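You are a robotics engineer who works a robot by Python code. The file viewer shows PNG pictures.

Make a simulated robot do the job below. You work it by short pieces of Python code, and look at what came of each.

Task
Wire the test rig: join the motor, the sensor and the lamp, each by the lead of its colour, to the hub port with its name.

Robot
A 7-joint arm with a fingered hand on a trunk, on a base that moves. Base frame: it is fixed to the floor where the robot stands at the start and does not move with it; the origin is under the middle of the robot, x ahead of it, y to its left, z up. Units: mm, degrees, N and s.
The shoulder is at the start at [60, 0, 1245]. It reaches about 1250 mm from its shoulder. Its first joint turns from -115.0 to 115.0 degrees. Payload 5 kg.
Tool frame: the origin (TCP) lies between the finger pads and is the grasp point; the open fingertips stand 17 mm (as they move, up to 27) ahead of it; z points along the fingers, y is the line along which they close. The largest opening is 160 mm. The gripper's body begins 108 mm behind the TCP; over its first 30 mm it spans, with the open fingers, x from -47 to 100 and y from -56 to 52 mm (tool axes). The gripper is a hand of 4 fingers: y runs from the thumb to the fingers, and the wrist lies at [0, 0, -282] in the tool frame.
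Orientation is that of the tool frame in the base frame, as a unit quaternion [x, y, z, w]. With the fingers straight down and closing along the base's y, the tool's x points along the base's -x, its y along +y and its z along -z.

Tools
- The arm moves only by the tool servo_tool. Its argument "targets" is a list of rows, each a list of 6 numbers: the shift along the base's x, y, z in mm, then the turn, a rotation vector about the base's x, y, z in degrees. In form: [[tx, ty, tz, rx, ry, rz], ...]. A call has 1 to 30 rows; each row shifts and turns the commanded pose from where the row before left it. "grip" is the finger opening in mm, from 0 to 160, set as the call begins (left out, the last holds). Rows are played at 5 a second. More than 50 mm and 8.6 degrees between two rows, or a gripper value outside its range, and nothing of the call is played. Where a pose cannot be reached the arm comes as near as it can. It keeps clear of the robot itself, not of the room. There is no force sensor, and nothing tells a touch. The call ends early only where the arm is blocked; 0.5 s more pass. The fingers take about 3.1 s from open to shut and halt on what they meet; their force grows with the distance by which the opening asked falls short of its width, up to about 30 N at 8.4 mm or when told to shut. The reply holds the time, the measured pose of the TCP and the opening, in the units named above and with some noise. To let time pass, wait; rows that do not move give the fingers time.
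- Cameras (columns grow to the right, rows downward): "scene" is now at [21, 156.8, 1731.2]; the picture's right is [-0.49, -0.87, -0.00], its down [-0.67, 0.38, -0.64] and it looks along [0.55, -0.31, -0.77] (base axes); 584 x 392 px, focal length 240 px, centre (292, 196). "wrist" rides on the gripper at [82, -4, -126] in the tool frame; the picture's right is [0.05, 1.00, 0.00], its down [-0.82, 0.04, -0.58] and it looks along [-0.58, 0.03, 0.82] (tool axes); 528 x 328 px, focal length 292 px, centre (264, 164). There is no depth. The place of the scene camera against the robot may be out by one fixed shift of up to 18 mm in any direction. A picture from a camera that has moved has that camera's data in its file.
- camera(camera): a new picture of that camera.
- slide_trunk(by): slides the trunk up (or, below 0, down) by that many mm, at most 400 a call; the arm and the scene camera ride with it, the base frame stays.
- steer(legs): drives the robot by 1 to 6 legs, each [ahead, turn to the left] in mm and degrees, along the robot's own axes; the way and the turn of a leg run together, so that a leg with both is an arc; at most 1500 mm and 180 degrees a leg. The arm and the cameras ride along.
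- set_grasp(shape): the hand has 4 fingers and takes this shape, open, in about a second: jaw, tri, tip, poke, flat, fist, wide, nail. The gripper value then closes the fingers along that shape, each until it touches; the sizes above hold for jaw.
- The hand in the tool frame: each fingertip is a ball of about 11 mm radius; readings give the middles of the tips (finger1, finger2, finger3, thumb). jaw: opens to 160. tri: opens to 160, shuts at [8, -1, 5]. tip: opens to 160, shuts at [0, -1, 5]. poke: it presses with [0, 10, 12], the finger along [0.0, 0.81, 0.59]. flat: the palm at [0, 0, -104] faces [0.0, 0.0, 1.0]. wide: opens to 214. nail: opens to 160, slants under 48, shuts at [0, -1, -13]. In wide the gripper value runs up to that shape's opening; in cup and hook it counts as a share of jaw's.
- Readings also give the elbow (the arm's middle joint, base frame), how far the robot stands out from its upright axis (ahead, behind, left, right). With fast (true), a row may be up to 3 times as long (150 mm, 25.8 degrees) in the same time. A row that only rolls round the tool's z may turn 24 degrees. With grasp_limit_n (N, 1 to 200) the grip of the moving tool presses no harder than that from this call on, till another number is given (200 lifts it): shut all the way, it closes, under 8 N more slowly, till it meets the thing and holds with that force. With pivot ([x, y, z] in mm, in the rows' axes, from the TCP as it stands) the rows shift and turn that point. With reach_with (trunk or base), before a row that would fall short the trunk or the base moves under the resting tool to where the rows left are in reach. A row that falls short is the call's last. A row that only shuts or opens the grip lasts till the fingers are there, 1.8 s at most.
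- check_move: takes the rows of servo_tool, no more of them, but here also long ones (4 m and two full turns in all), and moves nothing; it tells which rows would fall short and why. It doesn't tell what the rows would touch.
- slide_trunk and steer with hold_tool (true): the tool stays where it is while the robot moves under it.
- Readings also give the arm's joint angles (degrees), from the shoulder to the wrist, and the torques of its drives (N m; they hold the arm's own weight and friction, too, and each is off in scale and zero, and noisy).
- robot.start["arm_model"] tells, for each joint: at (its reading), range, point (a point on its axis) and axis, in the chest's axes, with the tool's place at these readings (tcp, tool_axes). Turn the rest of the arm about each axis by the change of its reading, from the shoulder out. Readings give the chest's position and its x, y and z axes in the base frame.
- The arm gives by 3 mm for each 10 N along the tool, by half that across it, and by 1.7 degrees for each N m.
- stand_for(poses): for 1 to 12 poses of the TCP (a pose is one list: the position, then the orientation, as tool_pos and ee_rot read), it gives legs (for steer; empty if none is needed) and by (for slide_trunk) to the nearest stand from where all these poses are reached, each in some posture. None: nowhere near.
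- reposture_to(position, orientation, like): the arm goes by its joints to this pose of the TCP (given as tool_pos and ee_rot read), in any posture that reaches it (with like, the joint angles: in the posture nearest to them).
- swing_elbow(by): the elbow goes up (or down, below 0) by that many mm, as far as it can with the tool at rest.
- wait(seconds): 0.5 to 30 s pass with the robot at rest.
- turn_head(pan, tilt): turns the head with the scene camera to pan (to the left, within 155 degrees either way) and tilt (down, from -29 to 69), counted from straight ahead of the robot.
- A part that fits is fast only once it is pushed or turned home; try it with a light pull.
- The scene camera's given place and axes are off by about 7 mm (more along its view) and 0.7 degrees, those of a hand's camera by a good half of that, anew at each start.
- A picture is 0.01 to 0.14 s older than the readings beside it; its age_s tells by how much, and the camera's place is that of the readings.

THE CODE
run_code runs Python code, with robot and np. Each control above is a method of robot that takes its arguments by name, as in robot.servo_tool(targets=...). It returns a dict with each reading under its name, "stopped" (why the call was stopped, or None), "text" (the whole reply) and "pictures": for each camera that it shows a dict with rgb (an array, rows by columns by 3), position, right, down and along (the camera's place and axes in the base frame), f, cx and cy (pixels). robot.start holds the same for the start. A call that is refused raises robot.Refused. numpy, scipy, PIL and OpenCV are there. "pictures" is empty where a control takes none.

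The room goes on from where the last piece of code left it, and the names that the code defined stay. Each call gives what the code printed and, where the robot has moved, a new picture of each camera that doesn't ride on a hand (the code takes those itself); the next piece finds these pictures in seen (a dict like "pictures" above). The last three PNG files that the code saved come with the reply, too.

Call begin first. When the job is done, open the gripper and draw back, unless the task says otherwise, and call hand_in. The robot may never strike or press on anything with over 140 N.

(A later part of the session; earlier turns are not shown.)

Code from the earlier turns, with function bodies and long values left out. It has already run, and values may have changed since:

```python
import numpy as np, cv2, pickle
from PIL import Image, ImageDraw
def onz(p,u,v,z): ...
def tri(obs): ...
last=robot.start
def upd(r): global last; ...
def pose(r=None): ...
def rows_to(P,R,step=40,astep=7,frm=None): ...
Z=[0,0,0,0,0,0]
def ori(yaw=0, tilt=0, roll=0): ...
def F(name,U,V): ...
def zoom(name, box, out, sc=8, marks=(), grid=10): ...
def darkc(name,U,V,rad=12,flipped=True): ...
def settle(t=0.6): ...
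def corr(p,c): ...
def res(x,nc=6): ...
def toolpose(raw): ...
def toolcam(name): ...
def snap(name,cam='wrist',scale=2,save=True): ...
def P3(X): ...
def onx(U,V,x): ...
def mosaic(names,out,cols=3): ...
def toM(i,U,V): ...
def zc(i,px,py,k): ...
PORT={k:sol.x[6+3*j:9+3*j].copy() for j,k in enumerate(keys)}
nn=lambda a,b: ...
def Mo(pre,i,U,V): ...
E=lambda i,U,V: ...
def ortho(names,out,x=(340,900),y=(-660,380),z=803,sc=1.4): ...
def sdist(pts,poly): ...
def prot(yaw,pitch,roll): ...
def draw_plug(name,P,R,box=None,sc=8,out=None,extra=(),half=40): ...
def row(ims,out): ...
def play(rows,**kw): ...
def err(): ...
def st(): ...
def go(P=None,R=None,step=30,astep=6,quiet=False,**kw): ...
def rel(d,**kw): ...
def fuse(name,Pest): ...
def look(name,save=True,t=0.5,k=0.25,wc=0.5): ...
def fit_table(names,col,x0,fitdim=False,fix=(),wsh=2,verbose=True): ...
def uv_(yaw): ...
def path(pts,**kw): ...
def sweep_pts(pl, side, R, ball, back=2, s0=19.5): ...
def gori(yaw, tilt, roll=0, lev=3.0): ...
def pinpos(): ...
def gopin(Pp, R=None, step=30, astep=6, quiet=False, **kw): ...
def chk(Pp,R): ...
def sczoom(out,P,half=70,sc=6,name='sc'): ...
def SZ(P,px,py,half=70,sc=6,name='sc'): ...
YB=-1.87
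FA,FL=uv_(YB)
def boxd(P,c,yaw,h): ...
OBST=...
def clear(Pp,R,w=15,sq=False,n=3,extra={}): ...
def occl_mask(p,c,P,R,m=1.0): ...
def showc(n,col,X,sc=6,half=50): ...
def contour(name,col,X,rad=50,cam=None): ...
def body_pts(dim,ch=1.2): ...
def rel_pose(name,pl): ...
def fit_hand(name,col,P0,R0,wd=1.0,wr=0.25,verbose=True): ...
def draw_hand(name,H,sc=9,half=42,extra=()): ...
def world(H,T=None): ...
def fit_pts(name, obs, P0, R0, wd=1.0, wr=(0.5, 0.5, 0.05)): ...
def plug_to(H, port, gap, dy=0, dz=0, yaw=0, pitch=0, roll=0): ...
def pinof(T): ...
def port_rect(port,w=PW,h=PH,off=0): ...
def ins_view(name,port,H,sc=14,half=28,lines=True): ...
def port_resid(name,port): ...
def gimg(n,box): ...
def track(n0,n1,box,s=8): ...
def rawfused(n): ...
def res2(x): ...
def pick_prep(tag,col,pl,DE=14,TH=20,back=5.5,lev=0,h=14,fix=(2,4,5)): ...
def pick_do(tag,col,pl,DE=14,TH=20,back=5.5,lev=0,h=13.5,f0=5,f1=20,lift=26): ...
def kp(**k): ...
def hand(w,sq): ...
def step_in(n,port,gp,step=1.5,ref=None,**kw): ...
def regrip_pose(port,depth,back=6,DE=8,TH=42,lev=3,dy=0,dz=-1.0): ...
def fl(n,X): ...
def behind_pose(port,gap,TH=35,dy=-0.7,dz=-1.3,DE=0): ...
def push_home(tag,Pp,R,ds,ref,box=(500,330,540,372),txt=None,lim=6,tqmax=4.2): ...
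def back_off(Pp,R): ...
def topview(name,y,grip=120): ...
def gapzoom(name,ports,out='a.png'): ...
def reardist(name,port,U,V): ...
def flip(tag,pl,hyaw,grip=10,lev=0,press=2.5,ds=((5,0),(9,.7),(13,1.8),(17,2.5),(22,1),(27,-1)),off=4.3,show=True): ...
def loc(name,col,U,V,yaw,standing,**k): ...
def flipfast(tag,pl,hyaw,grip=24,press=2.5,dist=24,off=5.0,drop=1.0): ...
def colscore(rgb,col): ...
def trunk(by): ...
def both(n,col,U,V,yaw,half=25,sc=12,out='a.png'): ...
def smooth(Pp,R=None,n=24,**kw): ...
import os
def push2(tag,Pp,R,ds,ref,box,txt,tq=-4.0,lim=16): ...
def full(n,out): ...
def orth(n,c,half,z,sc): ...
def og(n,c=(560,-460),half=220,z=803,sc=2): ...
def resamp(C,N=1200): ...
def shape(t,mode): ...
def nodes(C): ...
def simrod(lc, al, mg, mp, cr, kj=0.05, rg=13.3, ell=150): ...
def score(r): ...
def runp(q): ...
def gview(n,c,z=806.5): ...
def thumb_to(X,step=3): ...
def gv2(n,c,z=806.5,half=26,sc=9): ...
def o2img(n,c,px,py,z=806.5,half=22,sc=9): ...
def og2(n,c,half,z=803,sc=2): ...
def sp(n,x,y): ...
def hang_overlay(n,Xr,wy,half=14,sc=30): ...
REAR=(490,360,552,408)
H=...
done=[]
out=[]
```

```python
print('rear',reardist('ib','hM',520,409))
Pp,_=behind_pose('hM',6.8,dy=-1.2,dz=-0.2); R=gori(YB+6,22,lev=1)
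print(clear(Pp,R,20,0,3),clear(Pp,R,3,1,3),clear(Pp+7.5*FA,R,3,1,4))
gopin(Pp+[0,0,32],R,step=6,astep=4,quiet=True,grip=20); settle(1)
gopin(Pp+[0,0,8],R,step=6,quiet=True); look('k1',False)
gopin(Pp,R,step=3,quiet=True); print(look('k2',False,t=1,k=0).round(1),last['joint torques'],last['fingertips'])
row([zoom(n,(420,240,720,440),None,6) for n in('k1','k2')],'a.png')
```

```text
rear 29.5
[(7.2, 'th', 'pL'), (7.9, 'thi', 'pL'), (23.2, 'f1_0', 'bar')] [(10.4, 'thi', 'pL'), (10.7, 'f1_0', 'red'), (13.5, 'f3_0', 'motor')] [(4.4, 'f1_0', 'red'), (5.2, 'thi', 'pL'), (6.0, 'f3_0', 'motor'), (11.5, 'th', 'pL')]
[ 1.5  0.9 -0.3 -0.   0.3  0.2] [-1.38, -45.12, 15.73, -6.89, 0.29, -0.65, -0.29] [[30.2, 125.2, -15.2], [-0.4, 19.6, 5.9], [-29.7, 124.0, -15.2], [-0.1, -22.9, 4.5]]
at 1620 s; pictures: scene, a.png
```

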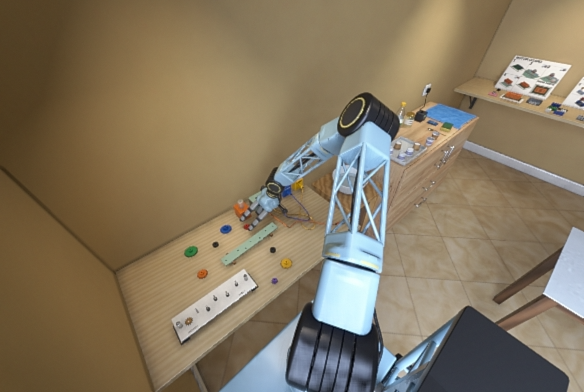

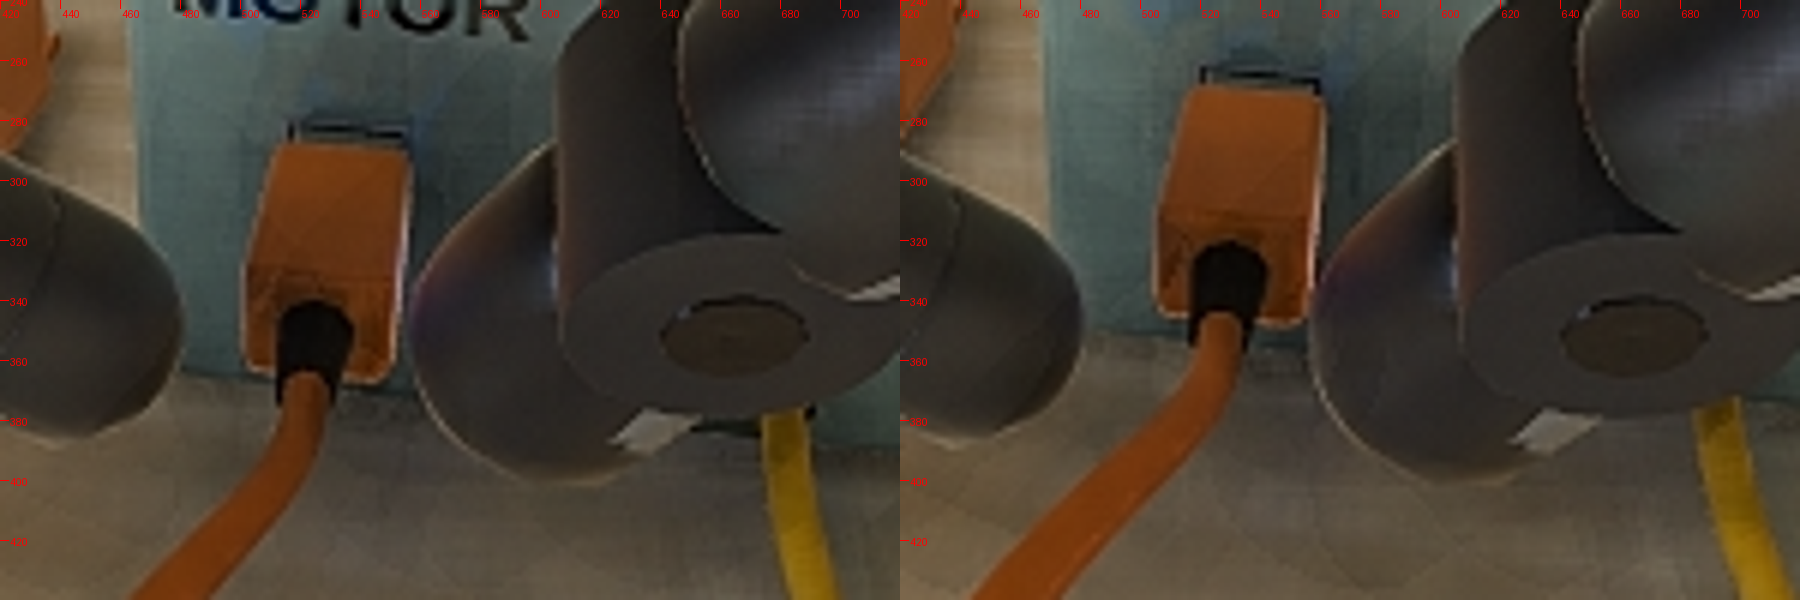

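```python
Pp=Pp-2.0*FL
gopin(Pp,R,step=1,quiet=True); look('k2',False,k=0)
play([Z],grip=0,grasp_limit_n=25); print(look('k3',False,t=2.5,k=0).round(1)); print(last['width'],last['fingertips'],last['joint torques'])
ns=push2('n',Pp,R,[2,4,6,8,9.5,11,12.5,14,15.5,17],'k3',(500,268,556,310),(480,205,590,235),tq=-5.3,lim=11)
row([zoom(n,(440,200,620,420),None,4) for n in ['k2','k3']+ns[-3:]],'a.png')
```

```text
[-0.1 -0.4 -0.5 -0.1  0.3  0.1]
1.6 [[29.9, 94.8, 3.5], [-0.3, 10.6, 6.7], [-30.9, 94.8, 3.9], [-0.4, -13.6, 3.7]] [-1.42, -44.64, 16.29, -7.07, 0.13, -0.67, -0.28]
2 moved 0.3 err [-1.7 -0.7 -0.9] w 1.8 tq [-45.5, 17.35, -8.47, -0.02, -1.49, -0.38] rear [-1.  -1.5] txt [-1. -1.]
4 moved 2.1 err [-1.9 -0.5  0.8] w 1.9 tq [-45.42, 20.29, -9.93, -0.23, -2.75, -0.39] rear [-1.  -0.5] txt [-1.5  2. ]
6 moved 2.4 err [-3.7 -0.4 -0.1] w 1.9 tq [-46.68, 20.17, -11.58, -0.14, -3.23, -0.35] rear [-2.5 -0.5] txt [-4.   2.5]
8 moved 3.6 err [-4.4 -0.7  0.7] w 1.9 tq [-47.3, 21.77, -12.26, -0.46, -3.92, -0.27] rear [-3.5  0.5] txt [-5.   4.5]
9.5 moved 5.5 err [-3.9  0.4  0.8] w 1.9 tq [-47.18, 21.64, -12.34, -0.37, -3.61, -0.31] rear [-1.  0.] txt [-3.   7.5]
11 moved 6.3 err [-4.7  0.   0.3] w 2.1 tq [-47.59, 21.63, -12.67, -0.42, -3.58, -0.33] rear [-2.5  0. ] txt [-5.5  8.5]
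12.5 moved 6.6 err [-5.9 -0.1 -0.1] w 2.1 tq [-48.76, 23.19, -14.06, -0.58, -4.18, -0.28] rear [-2.5 -0.5] txt [-6.   7.5]
14 moved 6.7 err [-7.3  0.2 -0.3] w 2.1 tq [-48.48, 23.91, -14.49, -0.52, -4.73, -0.19] rear [-2.5 -0.5] txt [-5.5  7. ]
15.5 moved 7.4 err [-8.1 -0.5 -0.7] w 2.2 tq [-49.56, 24.71, -16.06, -0.73, -5.54, -0.28] rear [-2.  0.] txt [-5.  8.]
at 1636 s; pictures: scene, a.png
```

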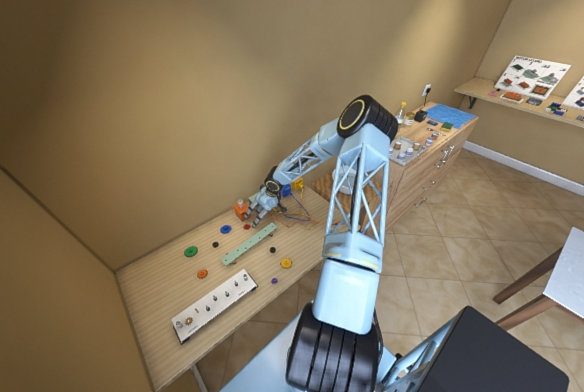

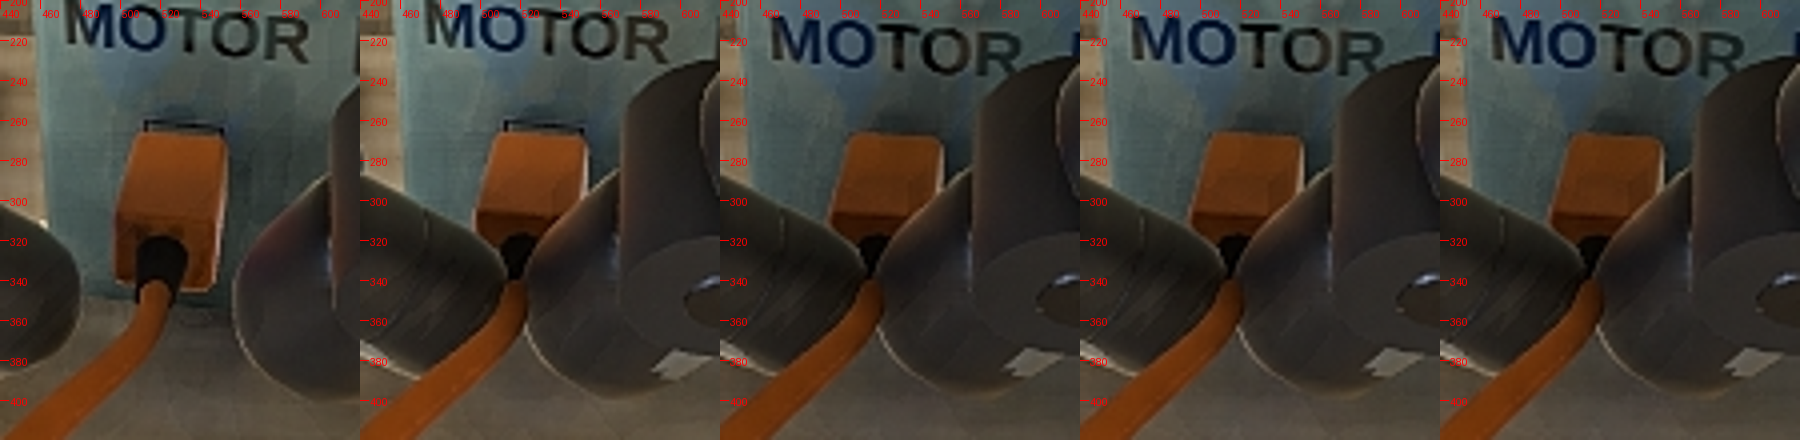

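```python
push_home('n',Pp,R,[11,8],'k3',box=(500,268,556,310),lim=20)
play([Z],grip=24,grasp_limit_n=200); settle(2.5); print(last['fingertips'])
rel(-1*FA+[0,0,16],step=5,quiet=True); rel(-15*FA+[0,0,40],step=8,quiet=True)
OBST['pM']=(PORT['hM']-13*FA-[0,0,1.5],-1.87,[13,7.3,6])
gopin([690,-345,940],gori(0,0,lev=0),step=12,quiet=True)
topview('j9',-360); gapzoom('j9',['hM','hL','hS'])
gopin([600,-420,1020],gori(0,-15,lev=0),step=15,quiet=True); gopin([500,-440,1050],gori(0,-18,lev=0),step=15,quiet=True); look('m2')
```

```text
11 moved 7.0 err [-4.   0.2  0.1] w 2.0 tq [-48.5, 22.1, -13.5, -0.59, -3.64, -0.27] rear [-1.  0.] txt 
8 moved 6.3 err [-1.7  0.6 -0.1] w 2.0 tq [-46.45, 17.21, -9.71, -0.21, -1.88, -0.3] rear [ 0.  -0.5] txt 
[[30.1, 125.4, -14.6], [0.7, 22.7, 6.0], [-30.0, 124.3, -13.5], [0.1, -25.1, 3.8]]
at 1657 s; pictures: scene, a.png, m2.png
```

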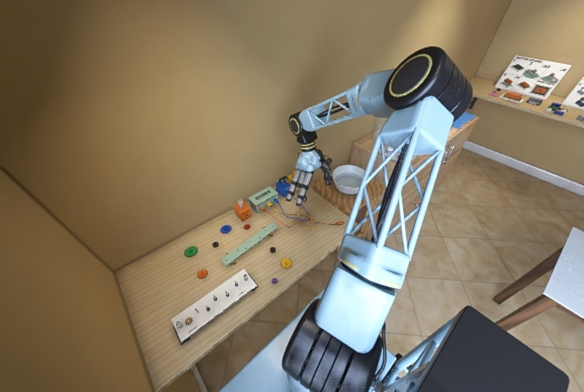

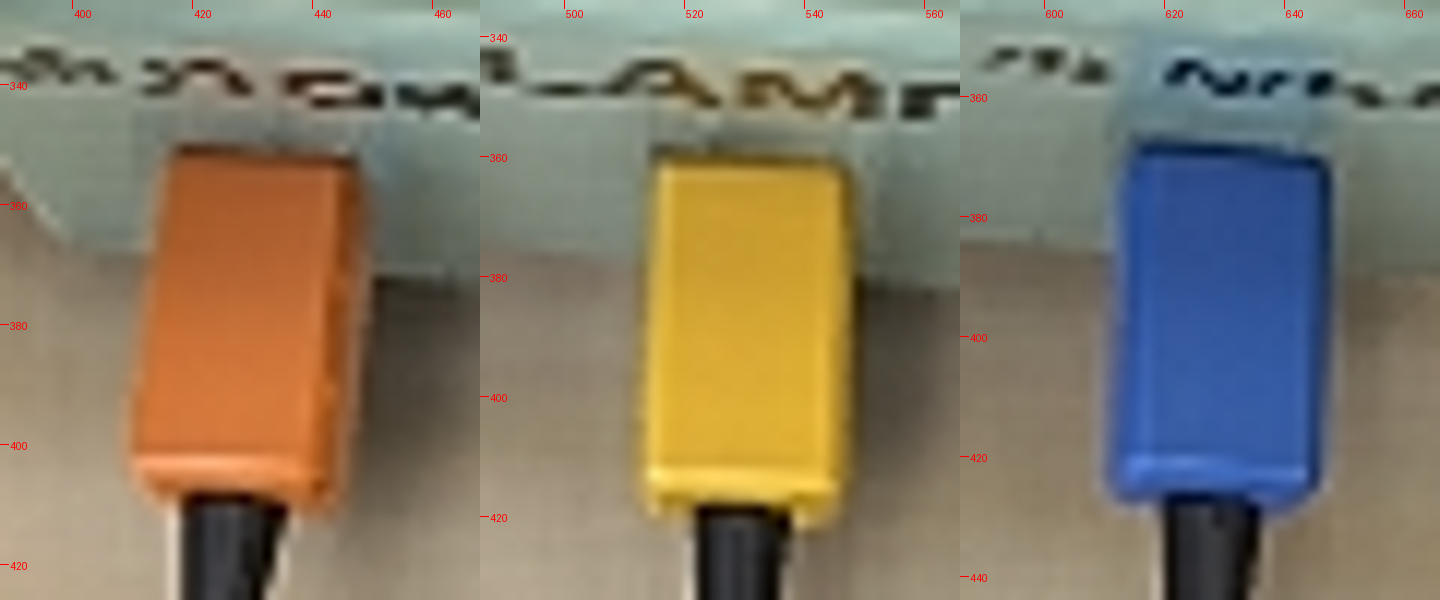

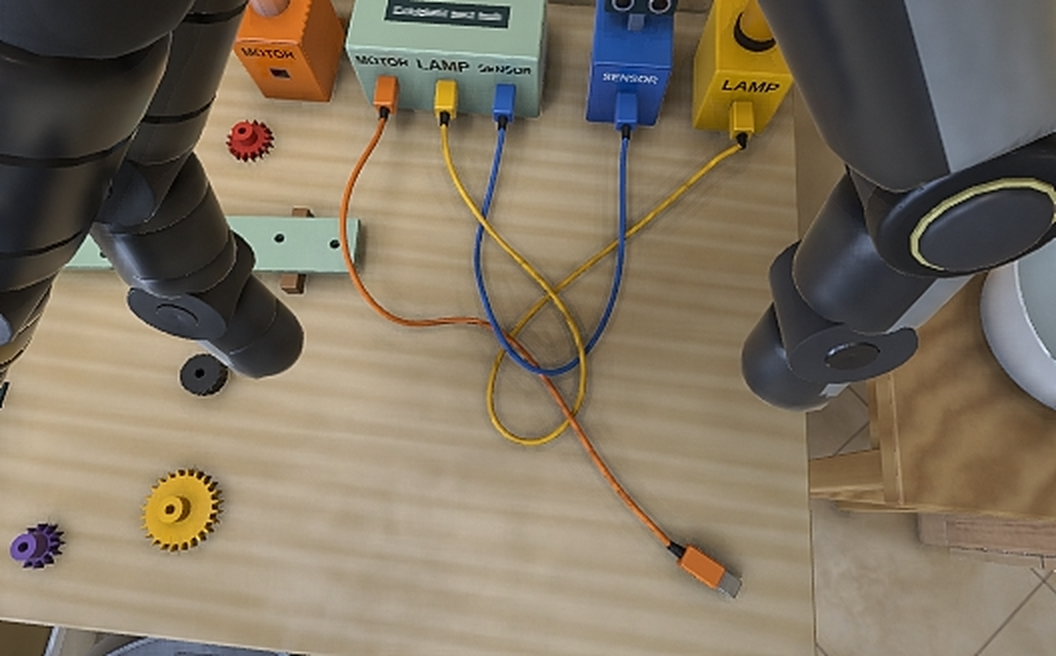

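```python
po2=loc('m2','o',703,566,-128,False)
gopin([450,-520,950],gori(-60,0,lev=0),step=15,quiet=True,grip=24)
gopin([*(po2[:2]+[6,8]),870],gori(po2[3]+12,5,lev=0),step=15,quiet=True)
po2=pick_prep('m4','o',po2,DE=12,TH=7,back=6,h=10.5)
draw_plug('m4a',po2[:3],prot(po2[3],0,0),sc=5,half=55,out='b.png')
assert abs(po2[3]+128)<15
pick_do('u','o',po2,DE=12,TH=7,back=6,h=10.5,f0=9,f1=9)
H0=rel_pose('ub',po2)
row([zoom(n,(470,260,580,430),None,10,grid=5) for n in('ub','ud')],'a.png')
```

```text
o [ 430.9 -551.1  805.9 -119.6    0.    -0. ] dim [25.8 14.6 11.8] rms 0.19 shifts [0. 0.]
clear [(10.6, 'f2d', 'table'), (13.9, 'f1_0', 'table')] [(-3.0, 'f1_0', 'table'), (4.3, 'f3_0', 'table')]
o [ 431.  -549.2  805.9 -118.1   -0.    -0. ] dim [25.8 14.6 11.8] rms 0.31 shifts [-0.  0.]
touch [-1.1  0.5  3.7  0.2  0.4 -0.2] [-0.17, -39.38, 7.83, -7.29, 0.13, -0.44, -0.26]
14.9
11.6 [[30.5, 95.0, 4.3], [0.8, 13.8, 6.4], [-30.4, 95.9, 4.5], [0.7, -20.5, 3.9]]
at 1671 s; pictures: scene, b.png, a.png
```

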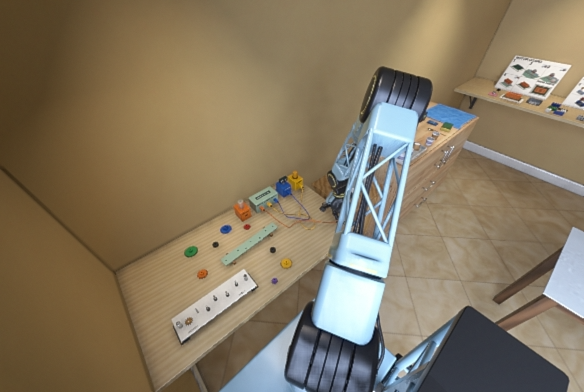

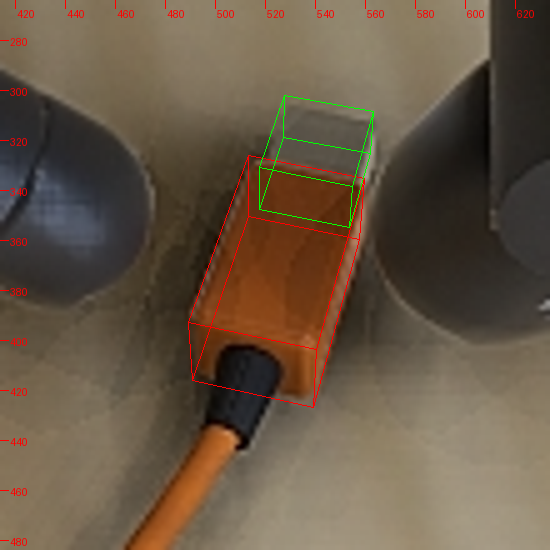

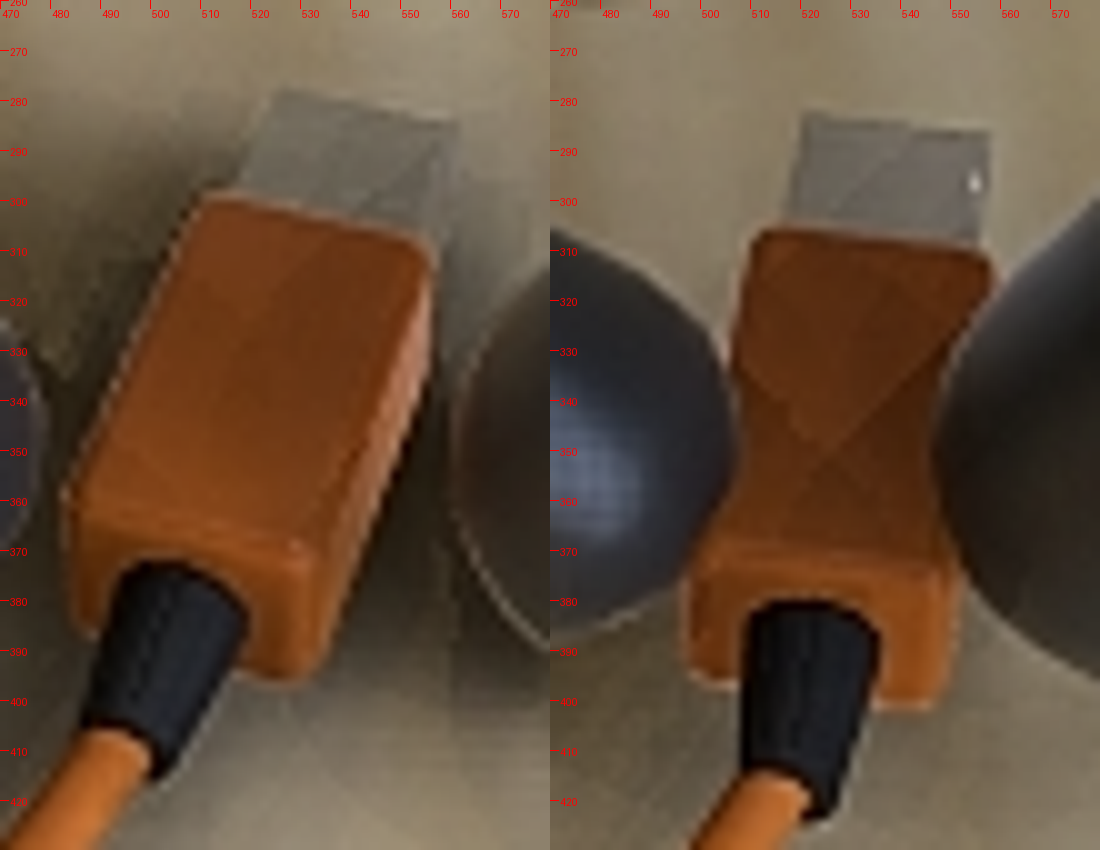

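```python
Hb=fit_pts('ub',kp(FTL=(510.5,298.5),FTR=(555.5,307.5),RBL=(484.5,385.5),RBR=(532,397),ML=(525,277.5),MR=(562,284.5),REL=(496.5,409)),*H0,wd=.5,wr=(3,3,.03))
H=fit_pts('ud',kp(FTL=(511.5,305),FTR=(558,310),RBL=(498,396),RBR=(548.5,402),ML=(521,282),MR=(558.5,286.5),REL=(519,418)),*Hb,wd=.5,wr=(.4,.4,.03))
print(Hb[0],H[0],world(H)[2]); REAR=(492,364,554,414)
def scz(P=(580,-360,850),half=45,sc=6):
    sczoom('s1.png',np.array(P,float),half=half,sc=sc); im=Image.open('s1.png').copy(); os.remove('s1.png'); return im
ims=[]
gopin([375,-480,880],gori(-120,0,lev=0),step=8,quiet=True); ims.append(scz())
gopin([400,-400,1010],gori(-100,-5,lev=0),step=8,quiet=True); ims.append(scz())
gopin([500,-350,1130],gori(-40,-10,lev=0),step=8,astep=4,quiet=True); look('r0'); ims.append(scz())
row(ims,'a.png'); print(track('ud','r0',REAR))
```

```text
change [-0.  -0.5  0.4 -0.   0.  -0.8] res [-0.1  0.2 -0.2 -0.3 -0.1 -0.1  0.1 -0.2  0.1  0.4  0.1 -0.  -0.   0.1  0.2 -0.   0.  -0. ]
change [ 1.4 -2.5  0.7  0.2 -0.   8.7] res [-0.2 -0.1 -0.2 -0.1 -0.4  0.   0.3  0.1  0.3 -0.1  0.1  0.2  0.2  0.  -0.1  0.1 -0.   0.3]
[-5.057 -0.233 14.588] [-3.639 -2.758 15.286] [-109.918    0.132    0.607]
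[-1.5  1. ]
at 1684 s; pictures: scene, r0.png, a.png
```

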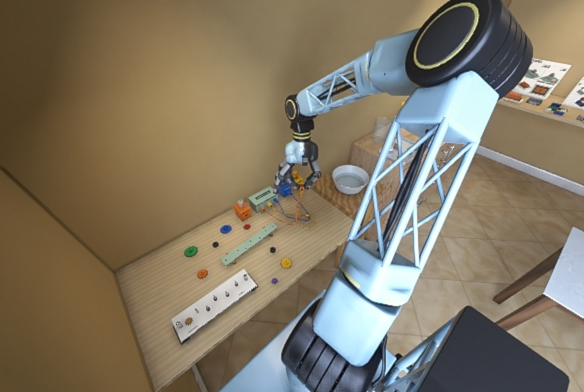

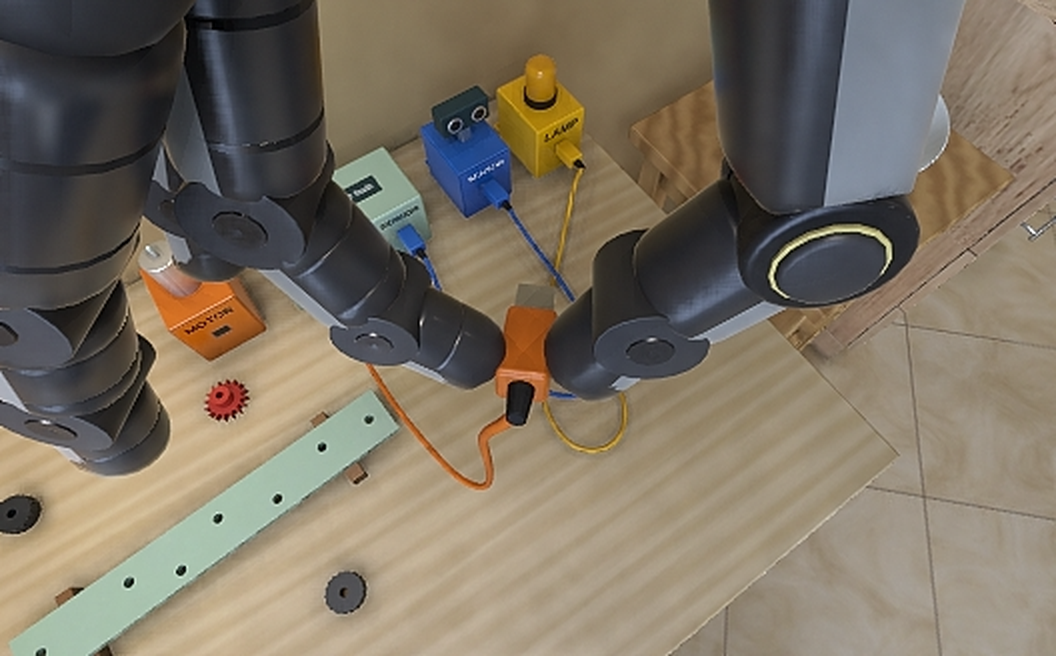

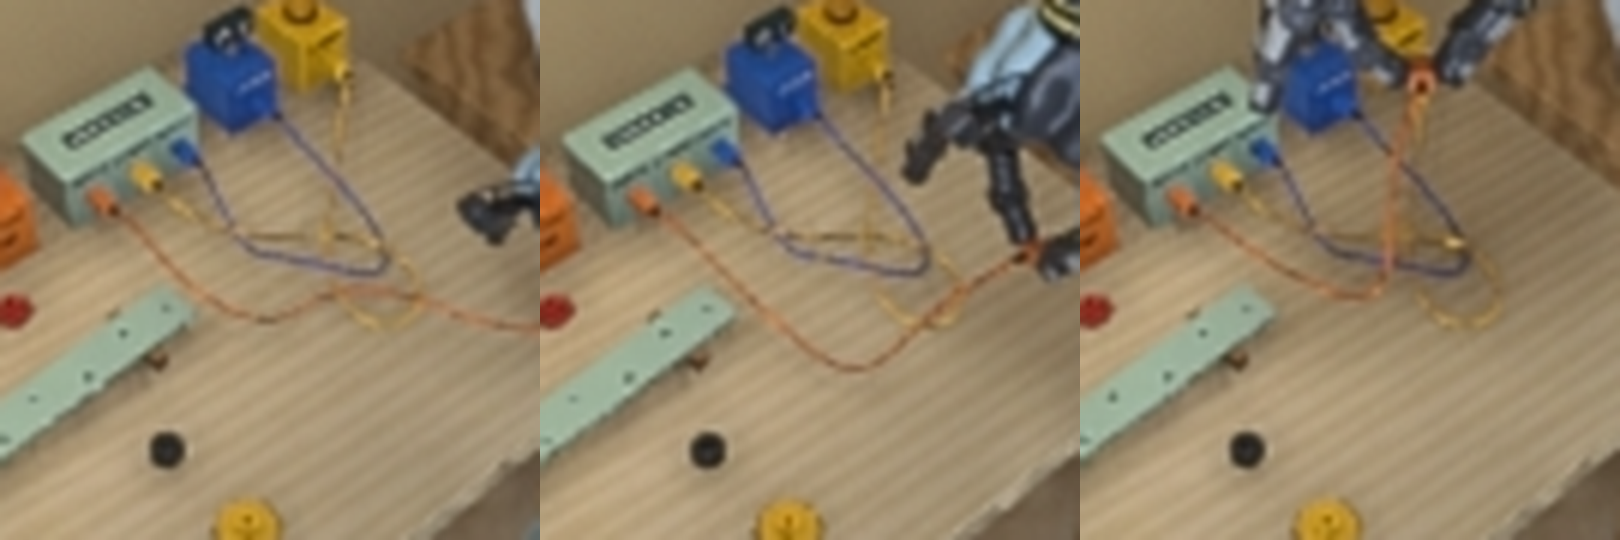

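```python
ims=[]
gopin([620,-290,1080],gori(5,-10,lev=0),step=8,astep=4,quiet=True); look('r1',False); ims.append(scz((620,-290,850)))
gopin([680,-250,980],gori(5,-10,lev=0),step=8,quiet=True); look('r2',False); ims.append(scz((620,-290,850)))
row(ims,'a.png'); mosaic(['r1','r2'],'b.png',2); print(track('ud','r2',REAR))
DY,DZ,YW=0,-1.3,3
for gp in (20,0,-7,-10):
    T=plug_to(H,'dM',gp,dz=DZ,yaw=YW); print(gp,pinof(T).round(1),clear(pinof(T),T[1],12,1,4))
```

```text
[-1.  1.]
20 [ 713.3 -227.9  841.3] [(13.3, 'f2', 'red'), (21.8, 'f3_0', 'bluegear'), (23.0, 'f1_0', 'bar'), (25.0, 'f2d', 'red')]
0 [ 733.3 -228.5  841.3] [(13.1, 'f3_0', 'bluegear'), (13.3, 'f2', 'red'), (15.6, 'thi', 'motor'), (17.0, 'th', 'motor')]
-7 [ 740.3 -228.8  841.3] [(8.7, 'thi', 'motor'), (10.0, 'th', 'motor'), (13.0, 'f3_0', 'bluegear'), (13.3, 'f2', 'red')]
-10 [ 743.3 -228.9  841.3] [(5.7, 'thi', 'motor'), (7.0, 'th', 'motor'), (11.9, 'f2', 'motor'), (13.0, 'f3_0', 'bluegear')]
at 1692 s; pictures: scene, a.png, b.png
```

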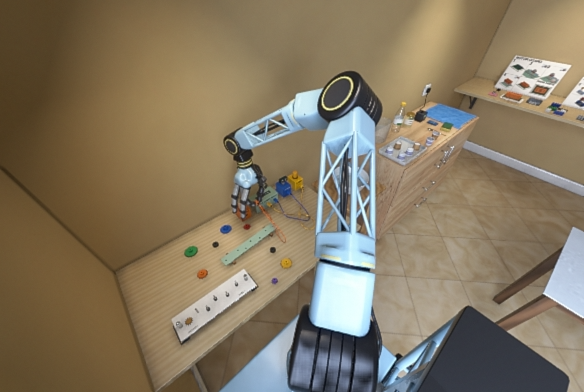

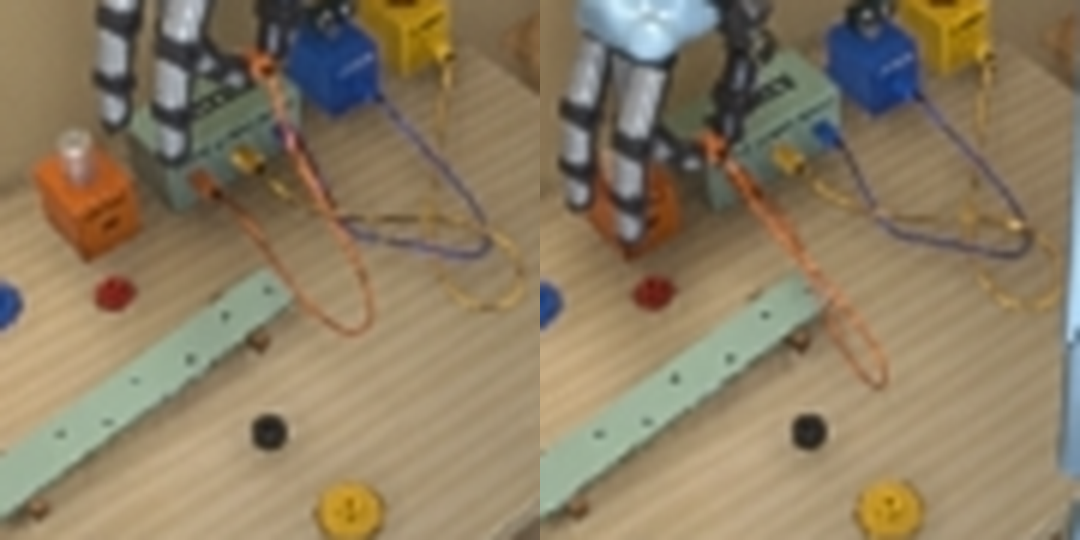

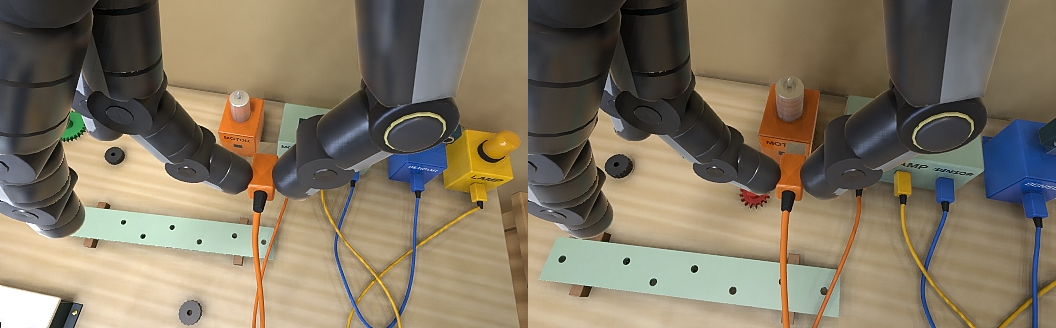

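```python
ims=[]
T=plug_to(H,'dM',22,dy=-10,dz=65,yaw=YW); go(*T,step=8,quiet=True); look('r3',False); ims.append(scz((620,-290,850)))
T=plug_to(H,'dM',18,dz=22,yaw=YW); go(*T,step=6,quiet=True); look('r4',False); ims.append(scz((620,-290,850)))
step_in('i0','dM',18,4); print(port_resid('i0','dM'),last['fingertips']); ims.append(scz((620,-290,850)))
row(ims,'b.png')
print('moved in hand',track('ud','i0',REAR),track('ud','i0',(506,298,562,320)))
row([ins_view('i0','dM',H,sc=10,half=42),zoom('i0',(470,260,580,430),None,10,grid=5)],'a.png')
```

```text
i0 18 err [-0.7 -0.2  0.2] w 10.2 tq [0.15, 0.03, -0.36] rear 
[-0.27 -1.23] [[30.5, 95.0, 4.3], [-0.2, 14.0, 6.3], [-30.4, 94.4, 5.2], [0.5, -18.6, 3.7]]
moved in hand [-1.  1.] [-0.5  2.5]
i0 gap 18.4 left -0.1 up -1.3 ypr [ 2.9 -0.2 -0.1]
at 1700 s; pictures: scene, b.png, a.png
```

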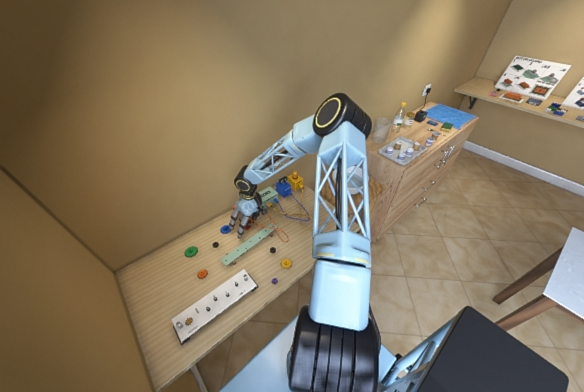

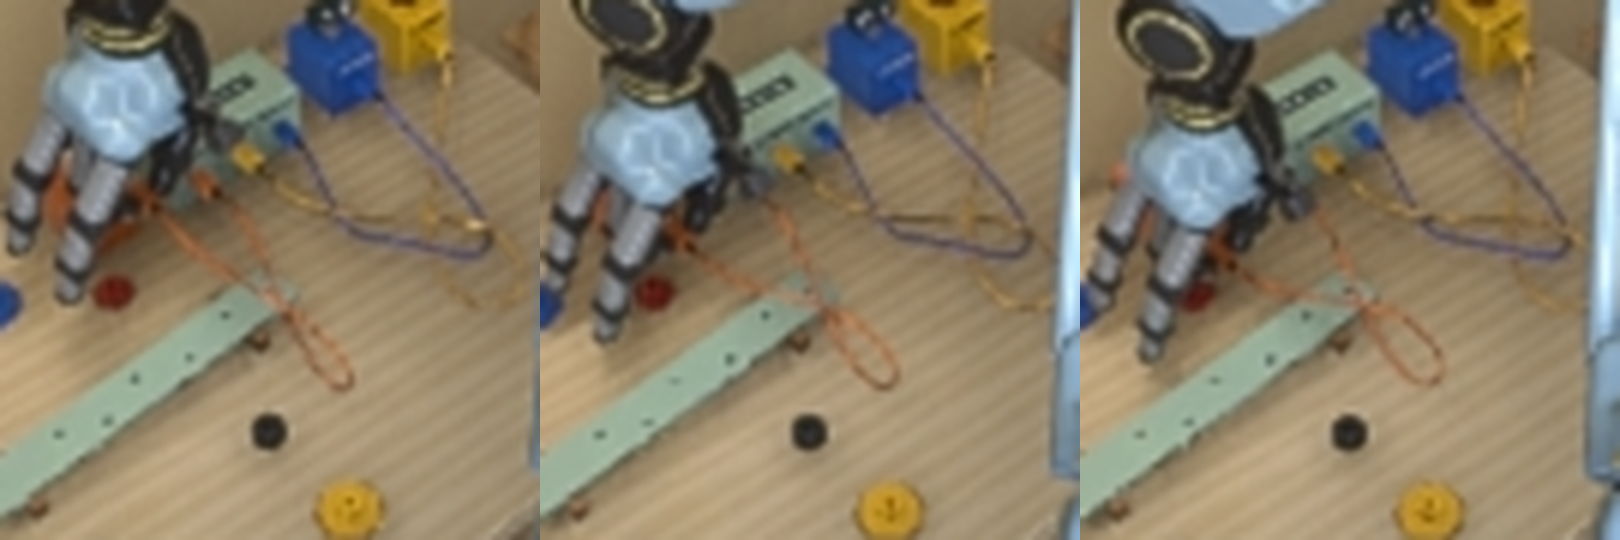

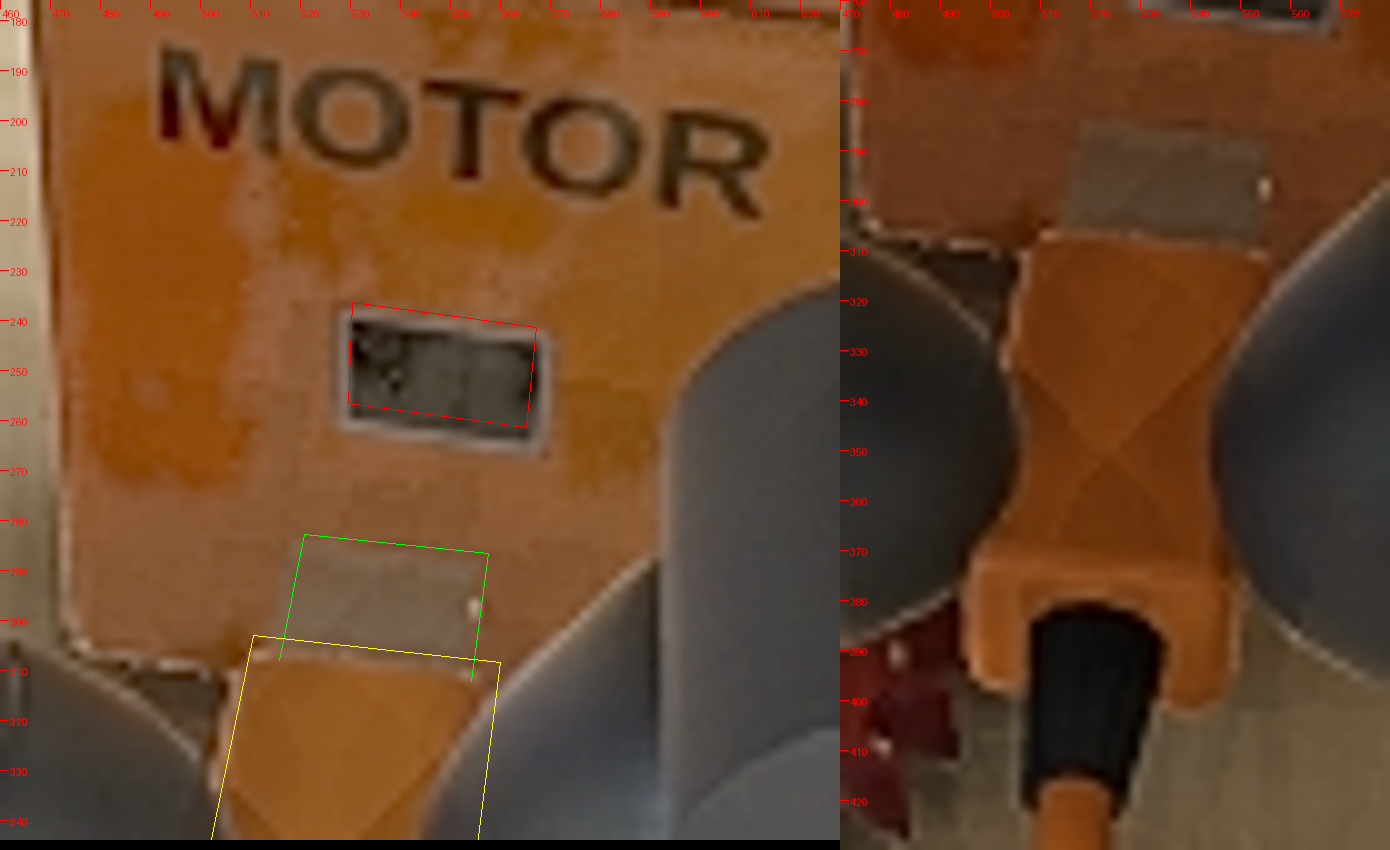

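```python
H=fit_pts('i0',kp(FTL=(509,306),FTR=(555.5,311),RBL=(496.5,397.5),RBR=(547,402.5),ML=(518.5,283.5),MR=(556,288),REL=(516.5,418.5)),*H,wd=.5,wr=(.4,.4,.03))
DY,DZ,YW=-0.2,-1.3,2.5
step_in('i1','dM',3,3,ref='i0'); step_in('i2','dM',0,1,ref='i0'); print(last['fingertips'])
row([ins_view(n,'dM',H,lines=False,sc=16,half=24) for n in['i1','i2']],'a.png')
```

```text
change [ 0.3  0.6  0.1 -0.4  0.6  0.3] res [-0.2 -0.2 -0.3 -0.1 -0.2  0.2  0.5 -0.   0.3 -0.1  0.   0.3 -0.1 -0.1 -0.  -0.1  0.2  0. ]
i1 3 err [-0.6 -0.1  1.1] w 10.2 tq [0.2, -0.1, -0.37] rear [0. 0.]
i2 0 err [-1.3 -0.2  0. ] w 10.2 tq [0.22, -0.12, -0.3] rear [0. 0.]
[[30.5, 95.0, 4.3], [-0.2, 14.0, 6.3], [-30.4, 94.4, 5.2], [0.5, -18.6, 3.7]]
i1 gap 3.3 left -0.3 up -0.8 ypr [ 2.7 -0.1 -0.4]
i2 gap 0.7 left -0.3 up -1.3 ypr [ 2.7 -0.1 -0.4]
at 1703 s; pictures: scene, a.png
```

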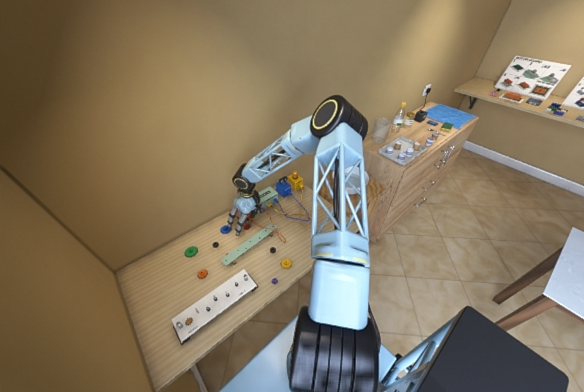

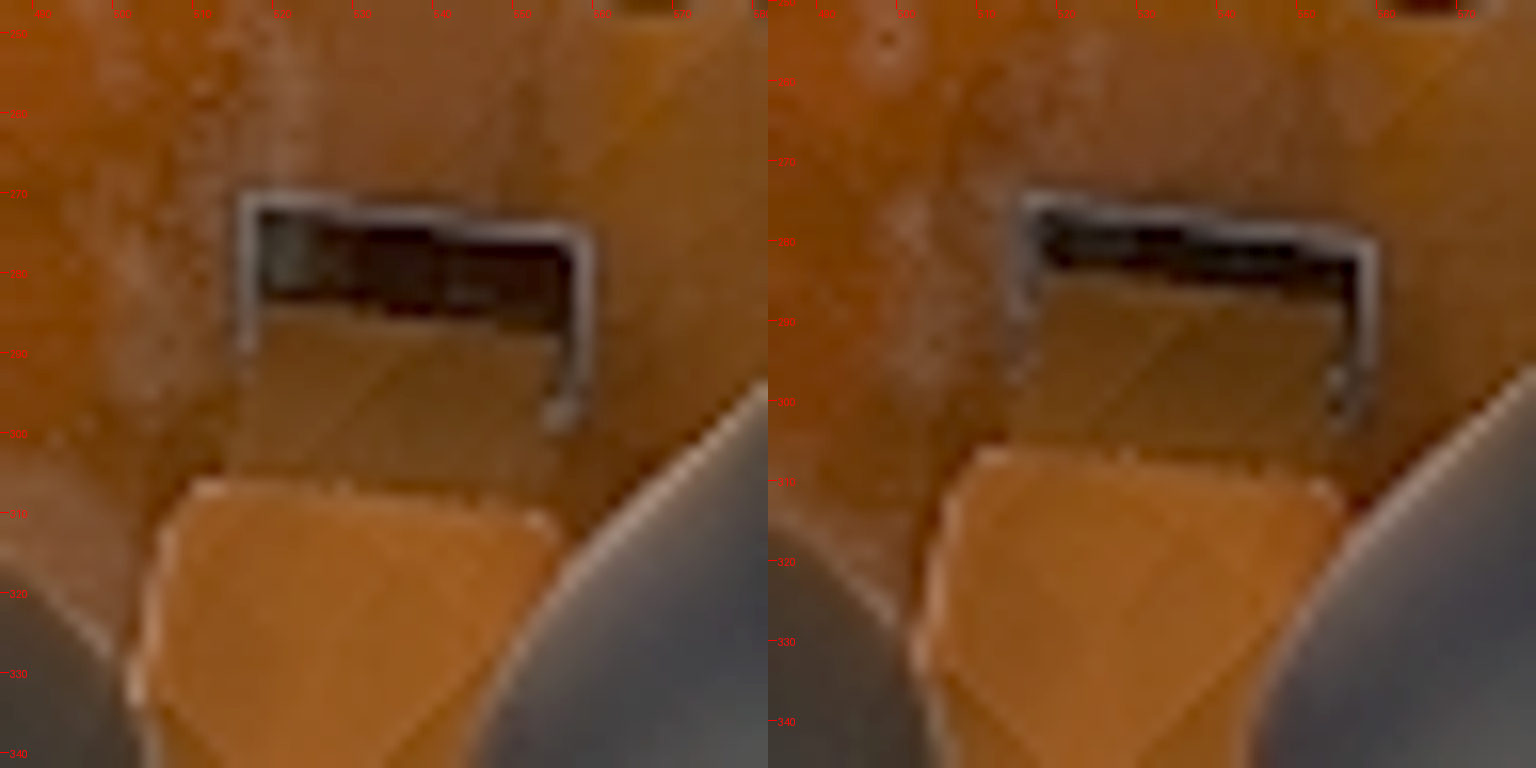

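```python
DY,DZ=-0.15,-1.3
done=[]
for n,gp in(('i4',-2.5),('i5',-5),('i6',-7.5),('i7',-9.5)):
    step_in(n,'dM',gp,1,ref='i0'); done.append(n)
    if np.abs(track('i0',n,REAR)).max()>3: break
row([ins_view(n,'dM',H,lines=False,sc=6,half=36) for n in done],'a.png')
```

```text
i4 -2.5 err [-0.4  1.1  1. ] w 10.2 tq [0.11, -0.17, -0.33] rear [0. 0.]
i5 -5 err [-1.8  0.3 -0.2] w 10.2 tq [-0.05, -0.84, -0.41] rear [-0.5  1. ]
i6 -7.5 err [-2.8  0.7  0.5] w 10.2 tq [-0.07, -0.78, -0.22] rear [-0.5  0.5]
i7 -9.5 err [-1.8 -0.2  0.4] w 10.2 tq [-0.28, -1.2, -0.31] rear [-0.5  1.5]
i4 gap -2.3 left 0.4 up -0.8 ypr [ 2.7  0.  -0.3]
i5 gap -4.1 left -0.0 up -1.5 ypr [ 2.6 -0.2 -0.2]
i6 gap -6.1 left 0.2 up -1.1 ypr [ 2.7 -0.1 -0.3]
i7 gap -8.6 left -0.4 up -1.1 ypr [ 2.6 -0.1 -0.4]
at 1709 s; pictures: scene, a.png
```

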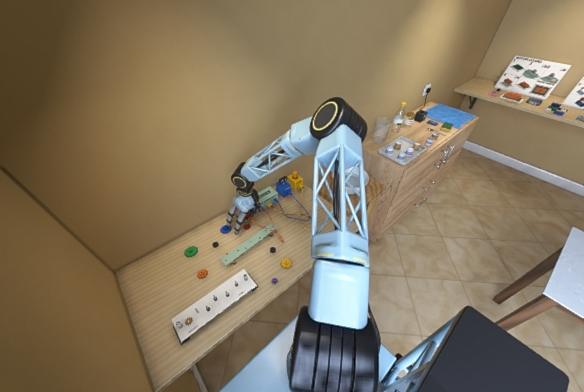

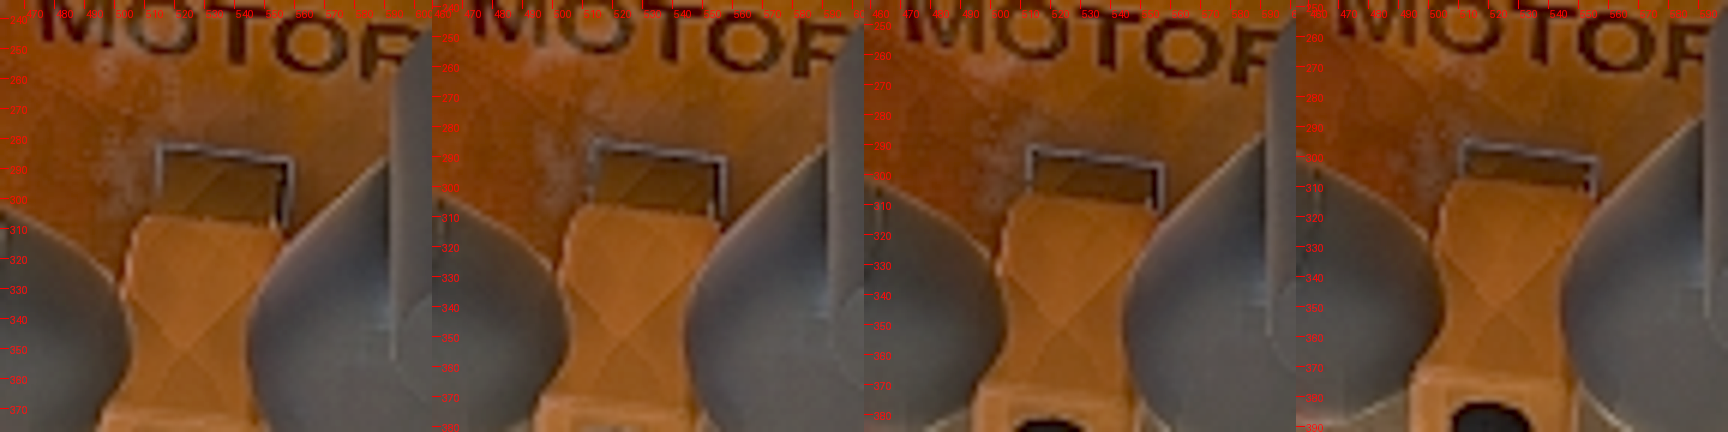

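```python
step_in('i8','dM',-10.8,1,ref='i0')
step_in('i9','dM',-8.9,1,ref='i0')
play([Z],grip=24,grasp_limit_n=200); settle(2.5); look('ia',False)
rel(-4*FA+[0,0,24],step=5,quiet=True); look('ib'); print(last['fingertips'])
Pp,_=behind_pose('dM',6.6,dy=-2.5,dz=0.0); R=gori(YB+1,28,lev=6)
print(clear(Pp,R,15,0,3),clear(Pp,R,3,1,3),clear(Pp+7.5*FA,R,3,1,4))
gopin(Pp+[0,0,32]-1*FA,R,step=6,astep=4,quiet=True,grip=15); settle(1)
gopin(Pp+[0,0,9]-1*FA,R,step=6,quiet=True); look('k1',False)
zoom('k1',(380,240,680,460),'a.png',6);
```

```text
i8 -10.8 err [-3.2 -0.8  0.3] w 10.2 tq [-0.19, -1.31, -0.32] rear [-0.5  2. ]
i9 -8.9 err [-1.3 -0.6  0.5] w 10.2 tq [0.05, -0.89, -0.33] rear [-0.5  1.5]
[[30.6, 125.4, -16.0], [0.5, 23.3, 7.2], [-30.2, 124.4, -14.7], [-0.9, -25.1, 3.5]]
[(7.0, 'f2', 'red'), (19.2, 'f2d', 'red'), (23.5, 'th', 'red')] [(6.4, 'f2', 'red'), (17.7, 'f1_0', 'table'), (18.6, 'f2d', 'red')] [(6.4, 'f2', 'red'), (17.7, 'f1_0', 'table'), (18.6, 'f2d', 'red'), (18.8, 'th', 'red')]
at 1722 s; pictures: scene, ib.png, a.png
```

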